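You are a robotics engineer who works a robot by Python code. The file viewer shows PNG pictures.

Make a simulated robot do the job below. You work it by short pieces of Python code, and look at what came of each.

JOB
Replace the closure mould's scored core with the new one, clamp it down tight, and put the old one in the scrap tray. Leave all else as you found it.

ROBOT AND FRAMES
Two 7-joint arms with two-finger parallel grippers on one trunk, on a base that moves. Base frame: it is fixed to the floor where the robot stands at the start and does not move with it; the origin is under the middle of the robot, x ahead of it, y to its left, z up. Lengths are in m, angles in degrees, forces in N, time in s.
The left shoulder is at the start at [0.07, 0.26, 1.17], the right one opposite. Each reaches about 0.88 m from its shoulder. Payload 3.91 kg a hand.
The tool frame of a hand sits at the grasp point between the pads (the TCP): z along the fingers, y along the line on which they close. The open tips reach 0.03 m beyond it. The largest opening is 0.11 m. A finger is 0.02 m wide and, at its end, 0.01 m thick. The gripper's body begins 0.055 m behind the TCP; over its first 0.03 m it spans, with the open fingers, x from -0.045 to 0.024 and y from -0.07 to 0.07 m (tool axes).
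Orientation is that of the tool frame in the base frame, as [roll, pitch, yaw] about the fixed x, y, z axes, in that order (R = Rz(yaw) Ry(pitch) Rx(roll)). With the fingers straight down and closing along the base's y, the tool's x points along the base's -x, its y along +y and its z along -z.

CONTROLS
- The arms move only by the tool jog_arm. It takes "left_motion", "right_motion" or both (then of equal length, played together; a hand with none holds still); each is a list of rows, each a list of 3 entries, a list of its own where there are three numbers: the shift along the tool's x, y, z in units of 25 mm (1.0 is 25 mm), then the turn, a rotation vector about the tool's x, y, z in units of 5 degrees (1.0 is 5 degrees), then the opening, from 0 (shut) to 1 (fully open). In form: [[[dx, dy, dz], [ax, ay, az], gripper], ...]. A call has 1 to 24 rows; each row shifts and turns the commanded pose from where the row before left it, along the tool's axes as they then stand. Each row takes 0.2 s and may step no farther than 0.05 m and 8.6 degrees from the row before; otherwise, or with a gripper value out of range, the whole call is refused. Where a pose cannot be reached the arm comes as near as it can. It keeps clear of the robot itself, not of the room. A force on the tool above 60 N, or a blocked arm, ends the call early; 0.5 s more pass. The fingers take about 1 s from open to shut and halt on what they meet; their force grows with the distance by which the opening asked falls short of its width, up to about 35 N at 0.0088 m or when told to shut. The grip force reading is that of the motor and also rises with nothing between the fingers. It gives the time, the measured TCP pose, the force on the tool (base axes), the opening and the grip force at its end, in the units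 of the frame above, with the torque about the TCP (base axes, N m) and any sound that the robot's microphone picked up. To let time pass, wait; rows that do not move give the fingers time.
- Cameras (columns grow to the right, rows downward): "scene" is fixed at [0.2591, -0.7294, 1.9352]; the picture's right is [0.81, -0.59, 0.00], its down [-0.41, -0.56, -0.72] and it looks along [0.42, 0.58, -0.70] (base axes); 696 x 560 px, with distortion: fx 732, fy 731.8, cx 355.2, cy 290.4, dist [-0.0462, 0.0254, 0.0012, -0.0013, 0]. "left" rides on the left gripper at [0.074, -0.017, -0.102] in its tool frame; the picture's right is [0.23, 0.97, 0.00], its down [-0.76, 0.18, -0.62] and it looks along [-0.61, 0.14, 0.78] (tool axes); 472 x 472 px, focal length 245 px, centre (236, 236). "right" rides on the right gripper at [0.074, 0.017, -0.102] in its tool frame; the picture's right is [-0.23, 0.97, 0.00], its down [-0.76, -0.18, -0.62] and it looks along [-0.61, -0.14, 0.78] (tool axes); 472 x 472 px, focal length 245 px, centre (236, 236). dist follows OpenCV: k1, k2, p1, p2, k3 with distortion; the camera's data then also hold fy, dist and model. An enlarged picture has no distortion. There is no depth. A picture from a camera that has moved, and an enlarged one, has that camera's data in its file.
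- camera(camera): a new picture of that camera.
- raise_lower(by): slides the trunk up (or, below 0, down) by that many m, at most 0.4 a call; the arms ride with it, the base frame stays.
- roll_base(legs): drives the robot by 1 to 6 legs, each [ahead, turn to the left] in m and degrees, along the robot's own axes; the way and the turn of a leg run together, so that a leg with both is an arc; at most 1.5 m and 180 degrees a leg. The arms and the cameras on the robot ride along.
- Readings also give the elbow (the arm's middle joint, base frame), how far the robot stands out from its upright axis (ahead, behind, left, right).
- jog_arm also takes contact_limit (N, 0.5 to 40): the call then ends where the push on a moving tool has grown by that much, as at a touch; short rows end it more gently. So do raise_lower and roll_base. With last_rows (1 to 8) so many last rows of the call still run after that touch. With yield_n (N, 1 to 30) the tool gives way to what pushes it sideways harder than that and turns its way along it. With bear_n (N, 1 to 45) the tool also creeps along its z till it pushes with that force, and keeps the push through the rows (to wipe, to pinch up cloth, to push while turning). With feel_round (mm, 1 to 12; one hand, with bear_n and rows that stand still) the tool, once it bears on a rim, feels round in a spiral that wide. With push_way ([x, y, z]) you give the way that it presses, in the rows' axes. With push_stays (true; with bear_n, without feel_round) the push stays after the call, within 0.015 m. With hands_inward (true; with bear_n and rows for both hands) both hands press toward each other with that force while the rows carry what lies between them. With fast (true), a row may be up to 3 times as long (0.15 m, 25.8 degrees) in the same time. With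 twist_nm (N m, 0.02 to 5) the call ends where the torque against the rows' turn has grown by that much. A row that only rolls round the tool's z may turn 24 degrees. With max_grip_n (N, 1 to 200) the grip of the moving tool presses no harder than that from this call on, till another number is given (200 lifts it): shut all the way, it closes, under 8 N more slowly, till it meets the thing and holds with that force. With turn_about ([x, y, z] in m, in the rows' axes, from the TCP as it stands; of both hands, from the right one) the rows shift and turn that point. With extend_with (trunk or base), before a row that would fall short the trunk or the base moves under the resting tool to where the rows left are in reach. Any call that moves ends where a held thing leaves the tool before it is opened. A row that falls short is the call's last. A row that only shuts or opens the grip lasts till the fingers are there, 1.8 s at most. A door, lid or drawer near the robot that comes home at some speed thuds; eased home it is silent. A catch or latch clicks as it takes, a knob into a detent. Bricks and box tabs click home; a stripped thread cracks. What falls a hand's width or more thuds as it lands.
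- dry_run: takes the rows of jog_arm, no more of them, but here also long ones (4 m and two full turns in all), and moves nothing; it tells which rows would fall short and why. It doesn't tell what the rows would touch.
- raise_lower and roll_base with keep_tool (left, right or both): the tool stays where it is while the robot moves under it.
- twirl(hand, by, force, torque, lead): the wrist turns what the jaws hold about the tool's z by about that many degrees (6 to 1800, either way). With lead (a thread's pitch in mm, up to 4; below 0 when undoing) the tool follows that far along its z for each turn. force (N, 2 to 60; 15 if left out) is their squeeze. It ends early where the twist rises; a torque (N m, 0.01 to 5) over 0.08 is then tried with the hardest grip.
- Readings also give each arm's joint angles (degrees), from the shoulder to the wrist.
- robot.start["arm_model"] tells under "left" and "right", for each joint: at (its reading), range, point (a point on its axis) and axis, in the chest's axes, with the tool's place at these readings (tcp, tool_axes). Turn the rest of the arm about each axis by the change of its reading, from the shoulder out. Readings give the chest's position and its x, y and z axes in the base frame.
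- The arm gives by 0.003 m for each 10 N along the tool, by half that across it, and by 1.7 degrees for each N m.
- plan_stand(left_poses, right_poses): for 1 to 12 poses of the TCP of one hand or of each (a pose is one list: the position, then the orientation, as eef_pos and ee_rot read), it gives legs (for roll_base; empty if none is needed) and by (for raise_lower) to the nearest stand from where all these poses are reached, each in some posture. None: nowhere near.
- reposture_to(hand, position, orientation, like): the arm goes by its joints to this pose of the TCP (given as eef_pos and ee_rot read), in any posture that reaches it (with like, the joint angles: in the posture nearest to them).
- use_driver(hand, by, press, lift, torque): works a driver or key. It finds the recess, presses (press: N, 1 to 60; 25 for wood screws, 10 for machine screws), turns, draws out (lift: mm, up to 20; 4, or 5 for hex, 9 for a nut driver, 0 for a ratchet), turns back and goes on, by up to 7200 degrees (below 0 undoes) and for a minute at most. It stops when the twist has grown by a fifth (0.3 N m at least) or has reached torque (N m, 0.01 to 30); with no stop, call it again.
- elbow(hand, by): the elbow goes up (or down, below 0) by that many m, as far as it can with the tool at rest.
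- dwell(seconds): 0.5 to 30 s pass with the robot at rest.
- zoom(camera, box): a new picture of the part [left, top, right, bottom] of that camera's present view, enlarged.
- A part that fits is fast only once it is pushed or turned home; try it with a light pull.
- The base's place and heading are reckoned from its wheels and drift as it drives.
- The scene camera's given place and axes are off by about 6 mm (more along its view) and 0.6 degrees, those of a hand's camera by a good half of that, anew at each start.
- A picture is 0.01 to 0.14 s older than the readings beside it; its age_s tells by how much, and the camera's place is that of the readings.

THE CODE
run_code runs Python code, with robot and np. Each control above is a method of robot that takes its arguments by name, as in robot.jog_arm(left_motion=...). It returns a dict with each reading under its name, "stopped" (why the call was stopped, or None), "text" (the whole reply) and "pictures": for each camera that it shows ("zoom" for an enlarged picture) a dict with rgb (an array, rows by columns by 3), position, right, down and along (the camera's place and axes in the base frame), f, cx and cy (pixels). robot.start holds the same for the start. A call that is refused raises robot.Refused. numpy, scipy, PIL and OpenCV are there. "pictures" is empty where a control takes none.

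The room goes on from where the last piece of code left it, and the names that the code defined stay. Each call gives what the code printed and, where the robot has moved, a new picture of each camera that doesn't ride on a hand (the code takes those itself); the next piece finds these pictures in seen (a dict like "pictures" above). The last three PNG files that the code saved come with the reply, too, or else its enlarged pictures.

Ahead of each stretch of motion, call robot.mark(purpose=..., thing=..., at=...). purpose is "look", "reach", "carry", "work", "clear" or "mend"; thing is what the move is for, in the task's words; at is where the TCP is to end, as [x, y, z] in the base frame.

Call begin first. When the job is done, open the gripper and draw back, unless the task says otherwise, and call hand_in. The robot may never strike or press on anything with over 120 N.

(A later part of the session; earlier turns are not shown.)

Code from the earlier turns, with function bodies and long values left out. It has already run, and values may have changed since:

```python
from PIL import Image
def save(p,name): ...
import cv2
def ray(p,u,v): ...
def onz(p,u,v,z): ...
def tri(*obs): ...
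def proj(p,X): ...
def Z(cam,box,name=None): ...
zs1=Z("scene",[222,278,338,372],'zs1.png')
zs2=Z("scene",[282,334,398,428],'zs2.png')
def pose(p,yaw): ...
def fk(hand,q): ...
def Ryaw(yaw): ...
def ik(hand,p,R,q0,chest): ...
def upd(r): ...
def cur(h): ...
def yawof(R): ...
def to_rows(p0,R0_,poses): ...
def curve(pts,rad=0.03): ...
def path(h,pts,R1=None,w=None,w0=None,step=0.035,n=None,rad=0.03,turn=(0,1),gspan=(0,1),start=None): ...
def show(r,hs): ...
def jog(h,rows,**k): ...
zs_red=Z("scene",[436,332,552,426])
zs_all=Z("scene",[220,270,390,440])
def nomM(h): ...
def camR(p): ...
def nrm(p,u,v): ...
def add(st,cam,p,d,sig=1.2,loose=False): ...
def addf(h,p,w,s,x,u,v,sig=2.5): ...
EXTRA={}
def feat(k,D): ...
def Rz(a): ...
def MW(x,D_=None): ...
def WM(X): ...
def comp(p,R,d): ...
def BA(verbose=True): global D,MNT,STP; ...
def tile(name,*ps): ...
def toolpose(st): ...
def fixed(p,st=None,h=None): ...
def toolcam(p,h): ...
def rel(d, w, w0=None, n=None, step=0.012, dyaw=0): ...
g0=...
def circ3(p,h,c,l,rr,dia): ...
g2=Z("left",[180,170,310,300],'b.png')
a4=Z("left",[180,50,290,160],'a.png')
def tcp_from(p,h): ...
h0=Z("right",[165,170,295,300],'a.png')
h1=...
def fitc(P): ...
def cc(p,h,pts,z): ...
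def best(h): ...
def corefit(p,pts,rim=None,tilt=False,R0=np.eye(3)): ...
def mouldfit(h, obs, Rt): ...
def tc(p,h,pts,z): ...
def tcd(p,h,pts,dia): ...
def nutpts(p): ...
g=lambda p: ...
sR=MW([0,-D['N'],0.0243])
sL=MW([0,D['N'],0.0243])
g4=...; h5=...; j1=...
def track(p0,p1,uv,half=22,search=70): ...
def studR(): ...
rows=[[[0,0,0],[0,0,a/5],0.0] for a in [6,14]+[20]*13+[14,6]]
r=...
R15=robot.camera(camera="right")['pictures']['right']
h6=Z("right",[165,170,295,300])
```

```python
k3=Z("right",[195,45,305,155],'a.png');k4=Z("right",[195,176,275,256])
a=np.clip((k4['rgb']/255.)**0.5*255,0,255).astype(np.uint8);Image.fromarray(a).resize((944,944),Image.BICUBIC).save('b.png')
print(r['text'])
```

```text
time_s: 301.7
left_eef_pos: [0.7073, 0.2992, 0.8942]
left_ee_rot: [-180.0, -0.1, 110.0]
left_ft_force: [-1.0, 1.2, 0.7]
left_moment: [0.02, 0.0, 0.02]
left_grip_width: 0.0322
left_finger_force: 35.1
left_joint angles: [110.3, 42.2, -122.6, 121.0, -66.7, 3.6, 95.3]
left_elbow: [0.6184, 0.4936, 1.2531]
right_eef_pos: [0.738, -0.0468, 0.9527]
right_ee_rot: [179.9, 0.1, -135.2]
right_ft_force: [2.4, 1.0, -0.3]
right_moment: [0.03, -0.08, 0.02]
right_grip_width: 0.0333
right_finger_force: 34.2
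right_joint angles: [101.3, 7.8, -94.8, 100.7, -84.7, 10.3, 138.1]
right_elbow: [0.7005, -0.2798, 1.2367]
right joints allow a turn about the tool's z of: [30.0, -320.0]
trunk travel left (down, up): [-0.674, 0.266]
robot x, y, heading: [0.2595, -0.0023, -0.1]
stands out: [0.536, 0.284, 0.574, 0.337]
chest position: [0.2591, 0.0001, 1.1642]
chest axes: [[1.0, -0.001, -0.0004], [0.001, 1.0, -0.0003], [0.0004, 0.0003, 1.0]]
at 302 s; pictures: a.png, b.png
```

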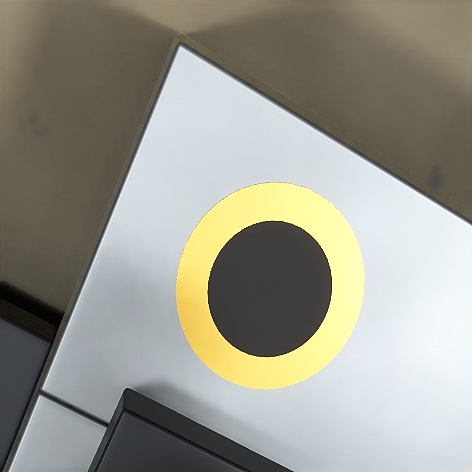

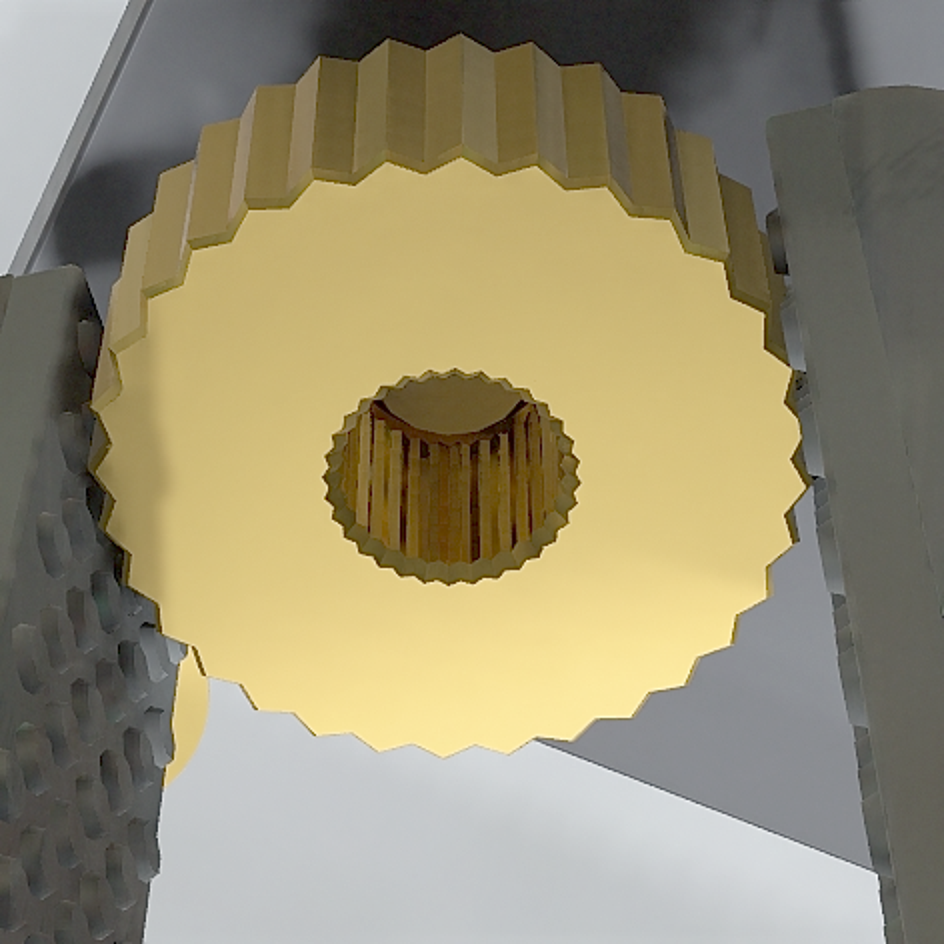

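```python
c,Rm=mouldfit('right',[(k3,dict(cFR=(179,42),bFR=(270,291)))],best('right')[1])
print('stud',(c+Rm@np.array([0,-D['N'],0.0243]))*1e3)
def studdepth(p,h,rim,edge):
    X=tcd(p,h,rim,0.0338)/1e3;f=toolcam(p,h);dz=np.arange(0.001,0.016,0.0001)
    cam=f['position'][:2]-X[:2];cam/=np.linalg.norm(cam)
    e=[abs(-(onz(f,*edge,X[2]+d)[:2]-X[:2])@cam-0.0041) for d in dz];print('nut',X*1e3,'stud depth',dz[np.argmin(e)]*1e3)
studdepth(k4,'right',[(44,236),(405.5,241),(231,78),(222,379.5)],(227,217))
studdepth(h1,'right',[(139,178),(360,178),(250,85),(250,268)],(250,170))
studdepth(h0,'right',[(145,178),(367,172),(256,84),(256,266)],(255,190))
```

```text
mould centre mm [-75.28  91.92  50.64] yaw about tool z 129.67 res [0. 0. 0. 0.]
stud [ 1.247  -0.3698 26.2632]
nut [ 0.71 -0.43 17.69 33.8 ] stud depth 10.500000000000005
nut [-1.42 -0.61 17.03 33.8 ] stud depth 10.000000000000005
nut [-1.52  0.39 17.27 33.8 ] stud depth 3.700000000000001
at 302 s; pictures: none, as the robot has not moved
```

```python
r=upd(robot.twirl(hand="right",by=1800,lead=1.5,force=20,torque=1.0));show(r,['right'])
R16=robot.camera(camera="right")['pictures']['right'];print(tcp_from(R16,'right')[0]);h7=Z("right",[165,170,295,300]);tile('a.png',R16,h7)
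```

```text
t 361.3 stopped: None
right pos [0.7367, -0.0483, 0.9464] rot [-179.9, 0.4, -145.8] F [-0.4, -0.7, 1.1] M [0.01, -0.02, 0.0] w 0.0512 gf 0.0 q [101.1, 7.8, -95.8, 101.1, -83.6, 9.7, 149.0]
  | chest position: [0.2589, -0.0001, 1.1641]
  | fingers rolled: 1450.0
  | strokes: 9
[ 0.7378 -0.0498  0.9481]
at 361 s; pictures: scene, a.png
```

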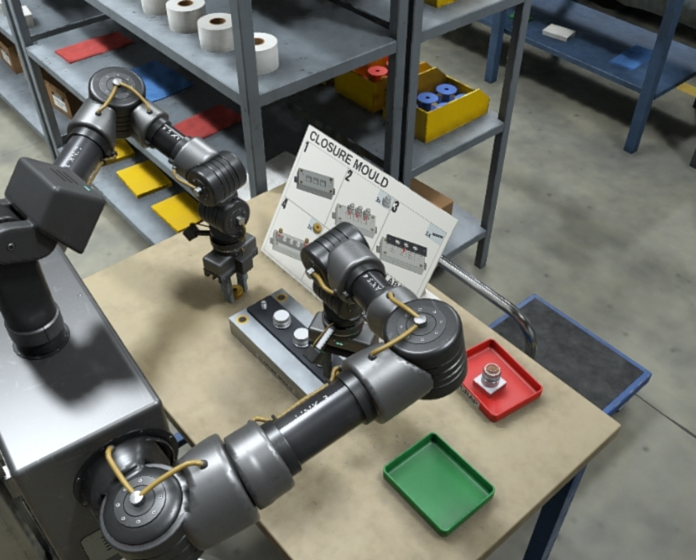

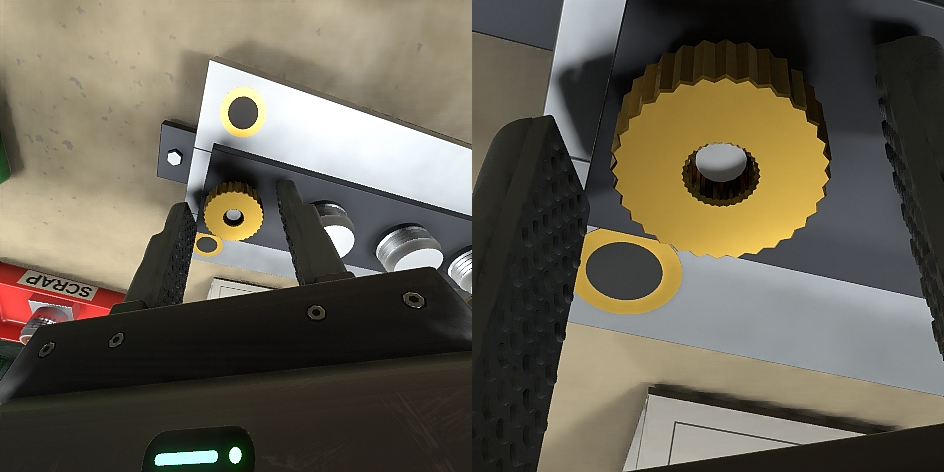

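```python
studdepth(h7,'right',[(139,167),(360,165),(250,75),(250,259)],(250,180))
r=upd(robot.twirl(hand="right",by=720,lead=1.5,force=20,torque=1.0));show(r,['right'])
R17=robot.camera(camera="right")['pictures']['right'];print(tcp_from(R17,'right')[0]);h8=Z("right",[165,170,295,300]);tile('a.png',R17,h8)
```

```text
nut [-0.39 -0.36 18.07 33.8 ] stud depth 4.400000000000001
t 398.5 stopped: it turns too hard, or the strokes slip, at about 0.65 N m
right pos [0.7367, -0.0493, 0.9468] rot [179.9, -0.2, -61.7] F [0.4, -0.1, -0.8] M [-0.02, -0.01, 0.03] w 0.0509 gf 0.1 q [102.1, 7.7, -97.4, 101.4, -82.1, 10.5, 65.2]
  | chest position: [0.2588, 0.0, 1.1641]
  | fingers rolled: 463.0
  | strokes: 7
  | stopped: it turns too hard, or the strokes slip, at about 0.65 N m
[ 0.7359 -0.0498  0.9468]
at 399 s; pictures: scene, a.png
```

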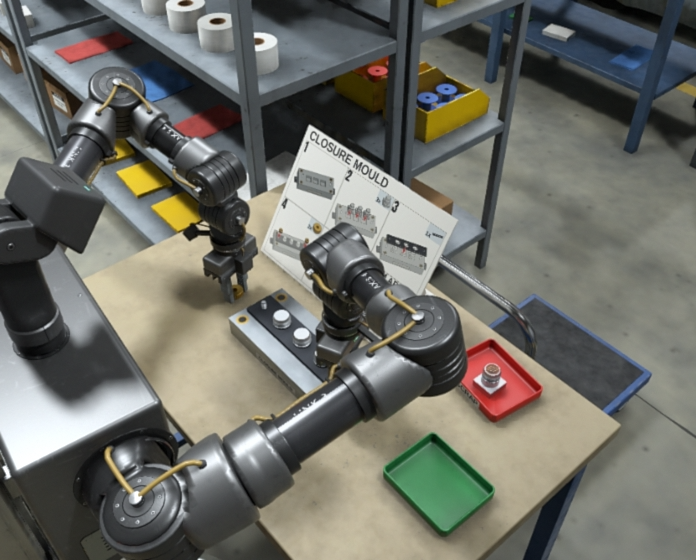

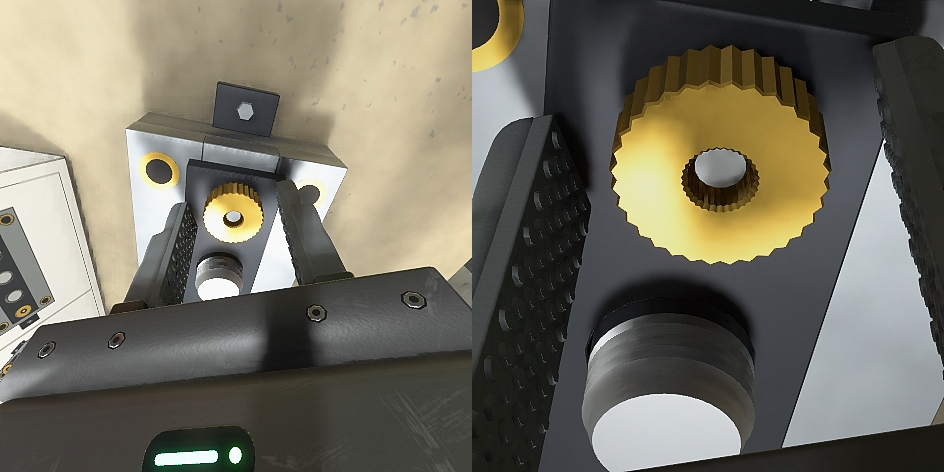

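```python
studdepth(h8,'right',[(138,173),(359,172),(249,81),(249,265)],(249,188))
nl=tcd(g4,'left',[(102,147),(317,148),(210,57),(209,237)],0.0338)/1e3;print('left nut in hand',nl)
robot.mark(purpose="carry",thing="left thumb nut, onto its stud",at=[float(sL[0]),float(sL[1]),0.957])
st=best('left');p=st[0];Rg=Ryaw(-30)
goal=sL-Rg@np.array([nl[0],nl[1],0.037])
rl=path('left',[p+[0,0,0.09],[goal[0],goal[1],0.992],goal+[0,0,0.007]],Rg,w=0.0,n=14,rad=[0.04,0.02],turn=(0.15,0.85),start=st)
sr=best('right')
rr=path('right',[sr[0]+[0,0,0.07],[0.73,-0.27,1.04]],None,w=0.07,w0=0.05,n=14,rad=0.035,gspan=(0.3,1),start=sr)
t=robot.dry_run(left_motion=rl,right_motion=rr)['text'];print(t)
if 'every row' in t:
    r=upd(robot.jog_arm(left_motion=rl,right_motion=rr));show(r,['left','right'])
    L14=robot.camera(camera="left")['pictures']['left'];save(L14,'L14.png');print(tcp_from(L14,'left')[0],goal)
    g5=Z("left",[180,170,310,300],'a.png');m1=Z("left",[180,50,290,160],'b.png')
```

```text
nut [-0.89 -0.63 17.21 33.8 ] stud depth 3.800000000000001
left nut in hand [-0.0001  0.0005  0.0193  0.0338]
every row is in reach
t 401.9 stopped: None
left pos [0.7154, 0.1893, 0.9698] rot [179.7, -0.1, 150.2] F [0.3, 0.1, -1.4] M [0.0, -0.01, 0.0] w 0.0322 gf 35.2 q [116.0, 27.2, -112.8, 120.4, -69.8, 14.5, 151.6]
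right pos [0.7293, -0.2705, 1.0402] rot [179.9, -0.2, -61.6] F [0.1, -0.5, 0.9] M [0.02, 0.03, -0.02] w 0.0699 gf 0.0 q [129.7, 35.8, -120.8, 116.9, -70.8, 25.3, 48.1]
  | left joints allow a turn about the tool's z of: [320.0, -20.0]
  | right joints allow a turn about the tool's z of: [120.0, -220.0]
  | chest position: [0.2589, -0.0003, 1.1638]
[0.7157 0.1883 0.9704] [0.7157 0.1887 0.9635]
at 402 s; pictures: scene, L14.png, a.png, b.png
```

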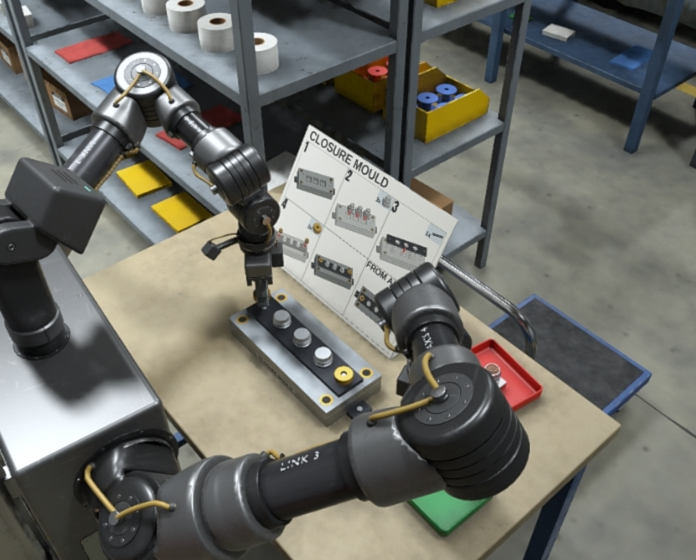

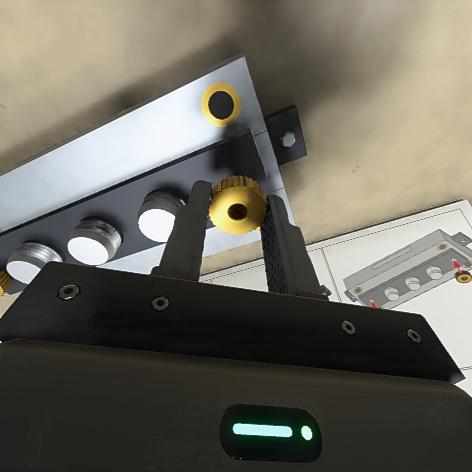

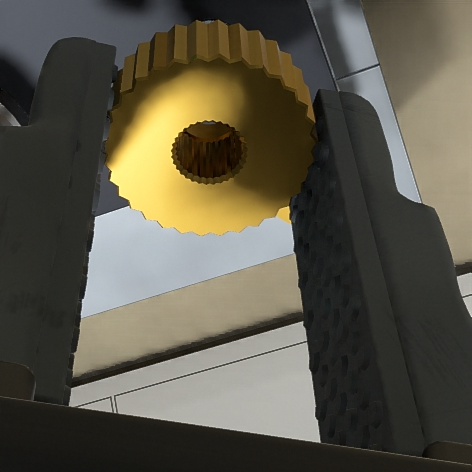

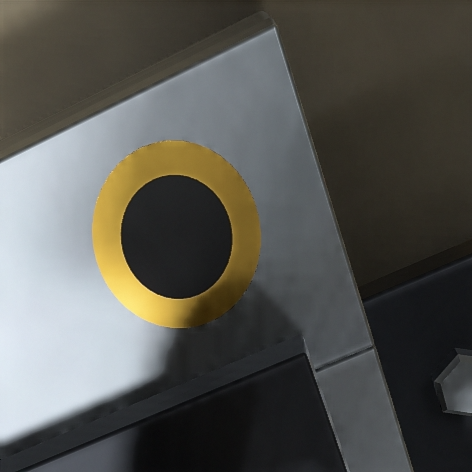

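```python
EXTRA['sFL']=lambda D:np.array([-D['pk'],D['Wb'],0]);EXTRA['sBL']=lambda D:np.array([D['pk'],D['Wb'],0])
m2=Z("left",[0,185,130,315],'a.png')
c,Rm=mouldfit('left',[(m1,dict(cFL=(274,26),bFL=(177,238.5),sFL=(374,346))),(g5,dict(sBL=(379,64)))],best('left')[1])
print('stud',(c+Rm@np.array([0,D['N'],0.0243]))*1e3)
f=toolcam(m2,'left');print([proj(f,c+Rm@feat(k,D)) for k in ('coreM','coreR')])
c0,Rm0=mouldfit('left',[(a4,dict(cFL=(267,30),bFL=(166.5,253),sFL=(373,363))),(g2,dict(sBL=(384,86)))],tcp_from(a4,'left')[1])
print('ref stud',(c0+Rm0@np.array([0,D['N'],0.0243]))*1e3,'ref nut',tcd(g2,'left',[(102,147),(313,147),(208,60),(208,235)],0.0338))
```

```text
mould centre mm [-69.1  -97.53  67.7 ] yaw about tool z 55.11 res [ 0.7  0.3 -0.4  0.  -0.9 -0.6  0.7  0.4]
stud [-0.4781  0.9533 44.0042]
[array([318.7828, 242.5981]), array([ 96.7485, 321.9879])]
mould centre mm [-69.83 -97.85  56.53] yaw about tool z 54.78 res [ 0.3 -0.  -0.4  0.3  0.1 -0.1 -0.1 -0.1]
ref stud [-0.3423  0.3659 34.3093] ref nut [-1.98  0.62 22.02 33.8 ]
at 402 s; pictures: a.png
```

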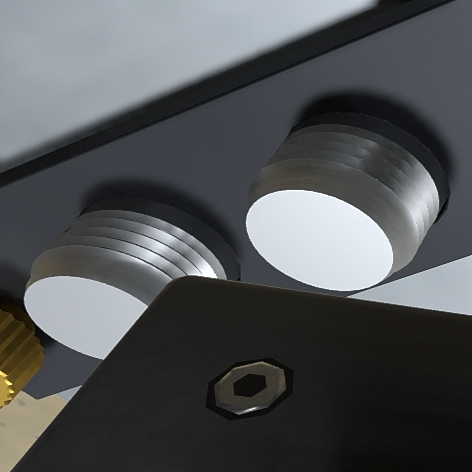

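```python
r=jog('left',[[[-0.0005/.025,0.0003/.025,0.08],[0,0,0],0.0]]+[[[0,0,0.08],[0,0,0],0.0]]*2+[[[0,0,0.06],[0,0,0],0.0]]*8,contact_limit=5)
def studL():
    k1=Z("left",[180,50,290,160]);k2=Z("left",[180,170,310,300]);tile('a.png',k1,k2)
    c,Rm=mouldfit('left',[(k1,dict(cFL=track(m1,k1,(274,26),14),bFL=track(m1,k1,(177,238.5),70),sFL=track(m1,k1,(374,346)))),(k2,dict(sBL=track(g5,k2,(379,64),12)))],best('left')[1])
    s=c+Rm@np.array([0,D['N'],0.0243]);print('stud',s*1e3);return s
s=studL()
```

```text
t 404.7 stopped: stopped in row 11 (left hand): the force on the tool changed by as much as was asked; the commanded pose now lies on the row's line, as far along as the tool got
left pos [0.7164, 0.1884, 0.9541] rot [179.5, 0.2, 150.3] F [3.7, 0.1, -1.9] M [0.03, -0.09, 0.01] w 0.0322 gf 34.8 q [113.9, 27.0, -113.4, 120.1, -69.3, 12.1, 151.3]
  | left joints allow a turn about the tool's z of: [320.0, -20.0]
  | chest position: [0.2587, 0.0002, 1.1637]
  | stopped in row 11 (left hand): the force on the tool changed by as much as was asked; the commanded pose now lies on the row's line, as far along as the tool got
weak match 0.7369928359985352
mould centre mm [-67.75 -98.1   50.48] yaw about tool z 54.87 res [-1.8  0.3  3.2 -1.9 -2.   0.5  1.1  1.7]
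stud [ 1.1782  0.1623 26.7674]
at 405 s; pictures: scene, a.png
```

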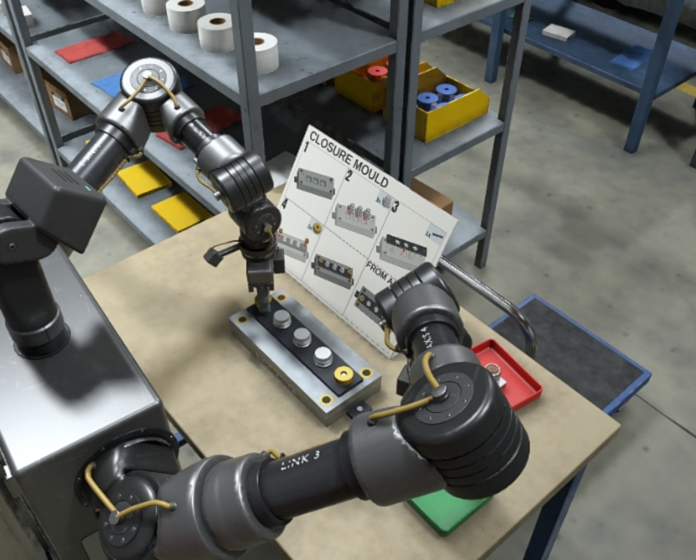

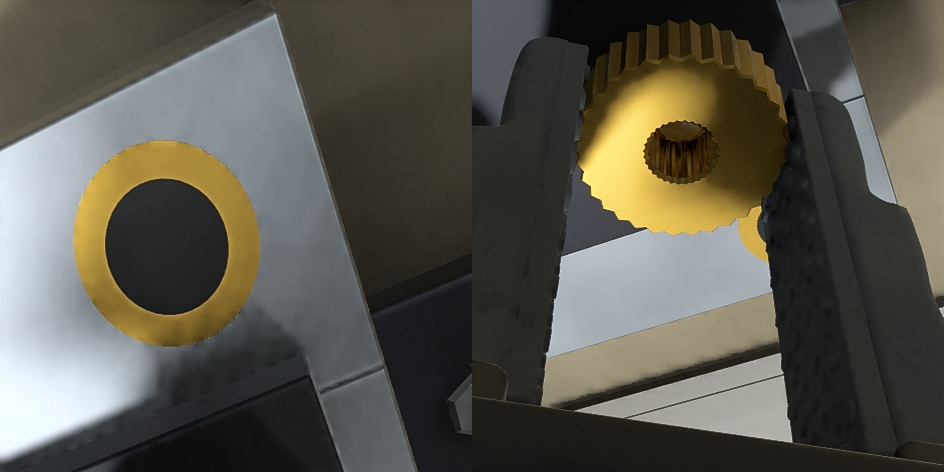

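```python
robot.mark(purpose="work",thing="left thumb nut: screw it down",at=[float(sL[0]),float(sL[1]),0.949])
rows=[[[0,0,0],[0,0,a/5],0.0] for a in [6,14]+[20]*12+[14,6]]
rows[0][0]=[-0.0004/.025,0.0002/.025,0]
r=jog('left',rows,bear_n=4,twist_nm=0.35,turn_about=[0,0.0002,0])
L15=robot.camera(camera="left")['pictures']['left'];print(tcp_from(L15,'left')[0]);g6=Z("left",[180,170,310,300]);tile('a.png',L15,g6)
if r['stopped'] is None and np.linalg.norm(r['left_ft_force'])<10:
    r=upd(robot.twirl(hand="left",by=1800,lead=1.5,force=20,torque=1.0));show(r,['left'])
    L16=robot.camera(camera="left")['pictures']['left'];print(tcp_from(L16,'left')[0]);g7=Z("left",[180,170,310,300]);tile('b.png',L16,g7)
```

```text
t 408.3 stopped: None
left pos [0.7154, 0.1916, 0.9528] rot [179.8, 0.4, -130.1] F [1.0, 6.7, 1.2] M [0.15, -0.14, 0.0] w 0.0322 gf 34.3 q [116.0, 26.1, -117.1, 120.0, -66.0, 12.7, -129.0]
  | left joints allow a turn about the tool's z of: [40.0, -300.0]
  | chest position: [0.2587, 0.0003, 1.1633]
[0.7163 0.19   0.9527]
t 464.6 stopped: it turns too hard, or the strokes slip, at about 0.62 N m
left pos [0.7161, 0.1908, 0.946] rot [179.9, 0.3, -117.3] F [-1.2, 0.3, -0.9] M [0.0, 0.03, 0.01] w 0.0498 gf 0.1 q [101.8, 29.5, -96.6, 118.9, -84.8, 8.5, -118.1]
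  | chest position: [0.2584, -0.0004, 1.1643]
  | fingers rolled: 1240.0
  | strokes: 9
  | stopped: it turns too hard, or the strokes slip, at about 0.62 N m
[0.7173 0.1903 0.9465]
at 465 s; pictures: scene, a.png, b.png
```

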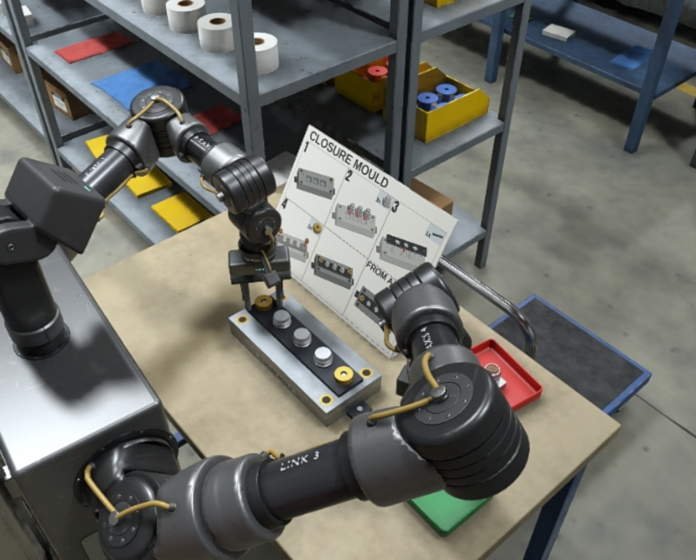

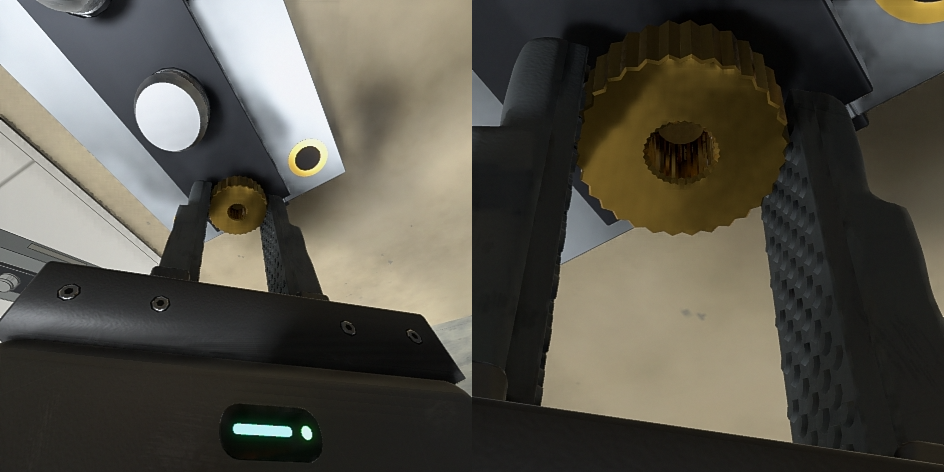

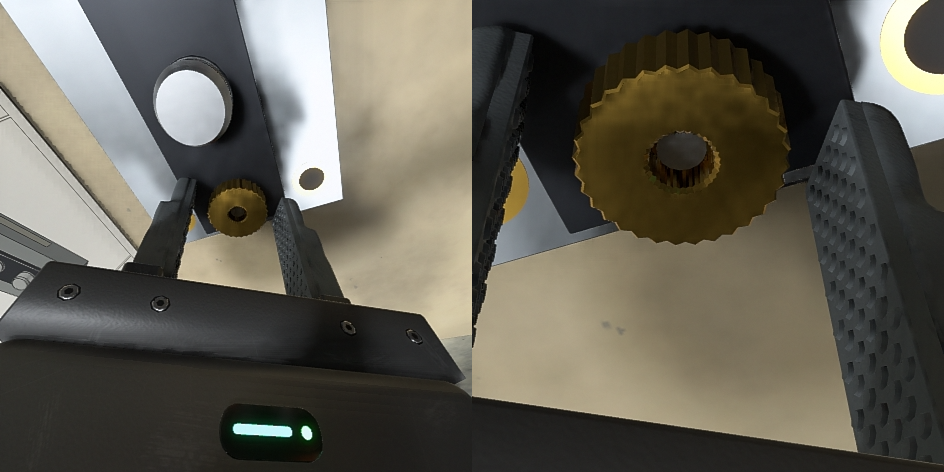

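```python
studdepth(g7,'left',[(100,158),(319,158),(210,65),(210,245)],(209,170))
studdepth(g0,'left',[(97,160),(315,160),(207,68),(206,247)],(205,171.5))
e1=Z("scene",[222,278,338,372]);e2=Z("scene",[282,334,398,428])
tile('a.png',zs1,e1);tile('b.png',zs2,e2)
for nme,a,b,uv,hf in (('nutL',zs1,e1,(249,140),50),('bushFL',zs1,e1,(123,248),36),('coreL',zs1,e1,(356,240),55),('nutR',zs2,e2,(370,240),58),('bushFR',zs2,e2,(265,392),42),('barBR',zs2,e2,(486,276),20),('coreR',zs2,e2,(245,130),55)):
    print(nme,np.array(track(a,b,uv,hf,15))-uv)
```

```text
nut [-0.14  0.48 16.96 33.8 ] stud depth 3.800000000000001
nut [-0.86  0.09 17.2  33.8 ] stud depth 4.000000000000002
weak match 0.7632885575294495
nutL [1. 2.]
bushFL [0. 0.]
coreL [ 1. -1.]
nutR [0. 0.]
bushFR [0. 0.]
barBR [ 1. -2.]
coreR [ 0. -1.]
at 465 s; pictures: a.png, b.png
```

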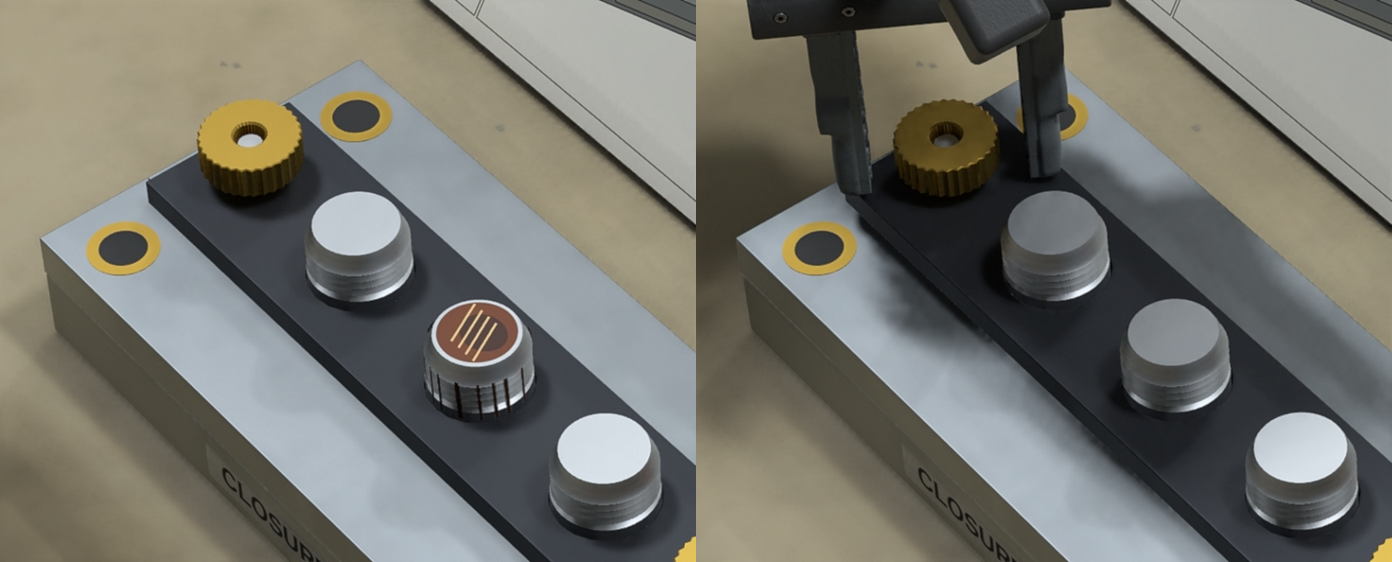

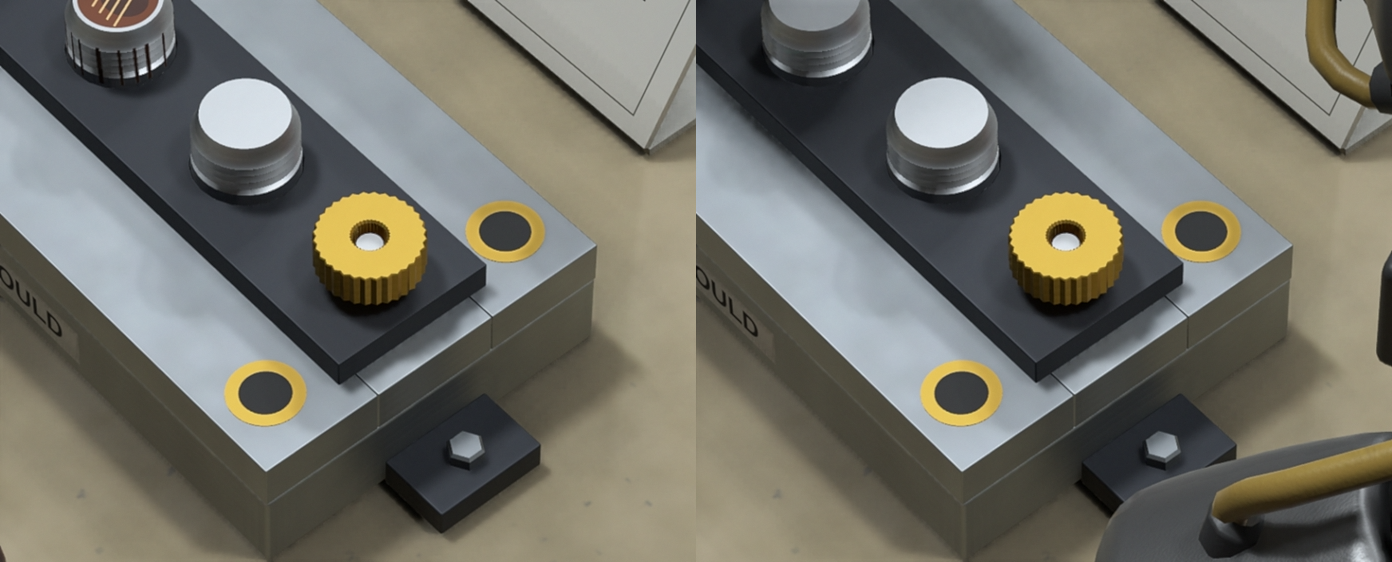

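```python
robot.mark(purpose="clear",thing="closure mould",at=[0.69,0.29,1.06])
st=best('left')
rl=path('left',[st[0]+[0,0,0.07],[0.69,0.29,1.06]],None,w=0.07,w0=0.05,n=9,rad=0.035,gspan=(0.3,1),start=st)
t=robot.dry_run(left_motion=rl)['text'];print(t)
if 'every row' in t: r=jog('left',rl)
f1=Z("scene",[220,270,390,440]);tile('a.png',zs_all,f1)
f2=Z("scene",[436,332,552,426]);tile('b.png',zs_red,f2)
R18=robot.camera(camera="right")['pictures']['right'];save(R18,'c.png')
```

```text
every row is in reach
t 466.8 stopped: None
left pos [0.6895, 0.2886, 1.0628] rot [-180.0, 0.4, -117.5] F [0.2, -0.2, -0.7] M [-0.02, -0.01, 0.0] w 0.0692 gf 0.0 q [135.4, 41.1, -120.3, 125.3, -72.5, 27.5, -127.9]
  | left joints allow a turn about the tool's z of: [40.0, -300.0]
  | chest position: [0.2583, -0.0004, 1.1645]
at 467 s; pictures: scene, a.png, b.png, c.png
```

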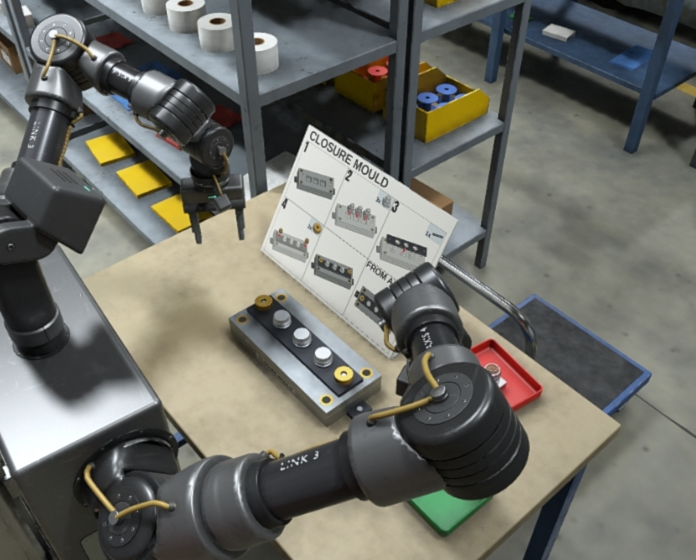

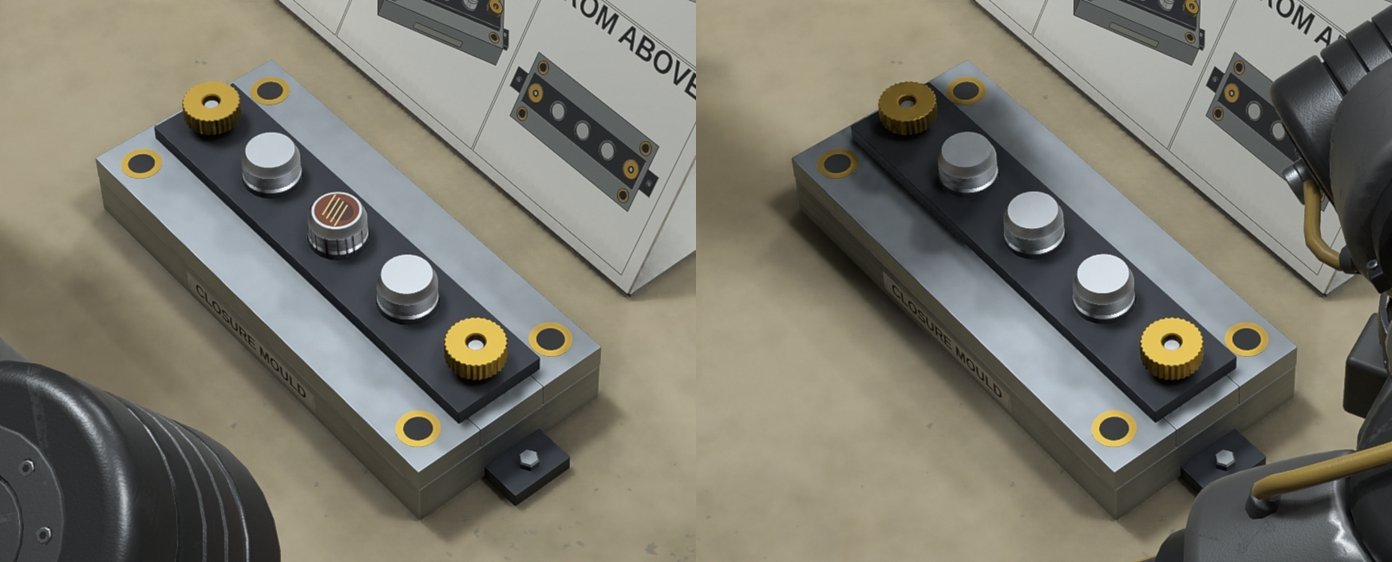

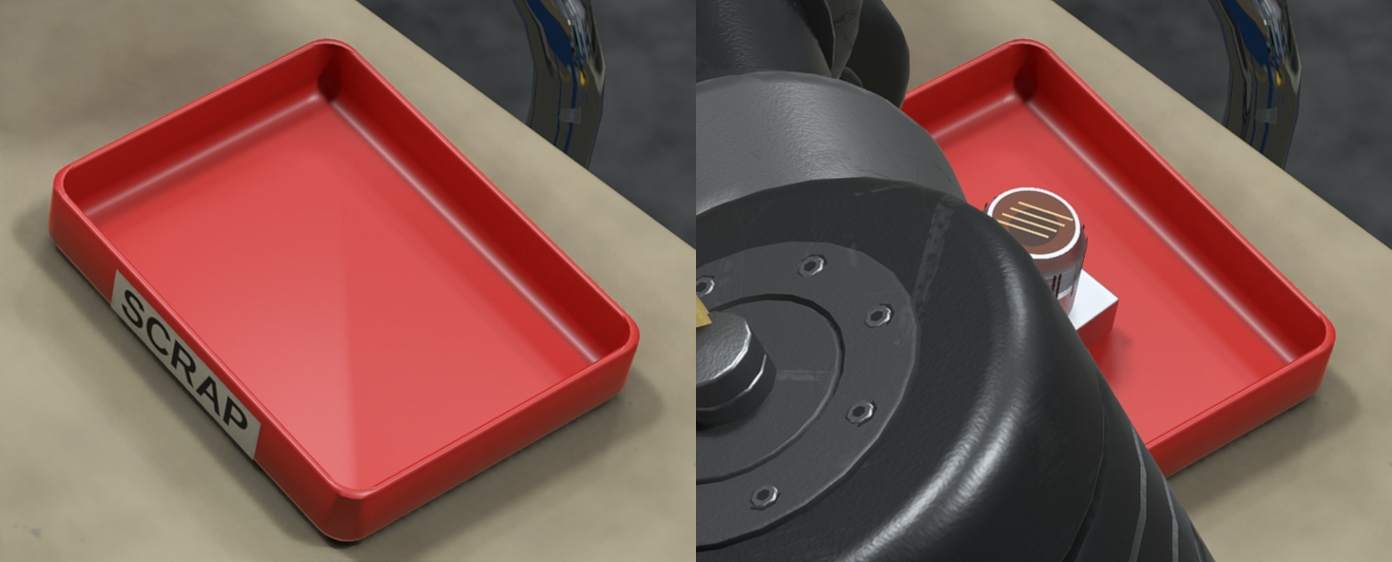

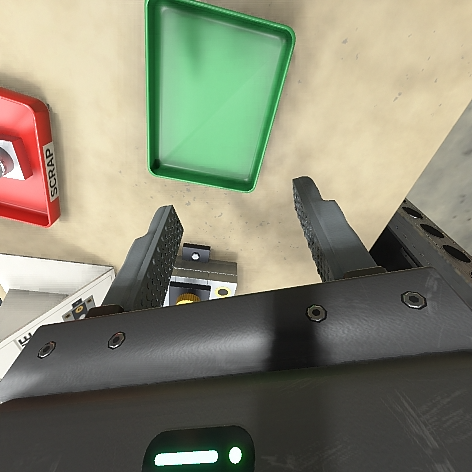

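Request:
hand_in()

```text
Handed in.
```

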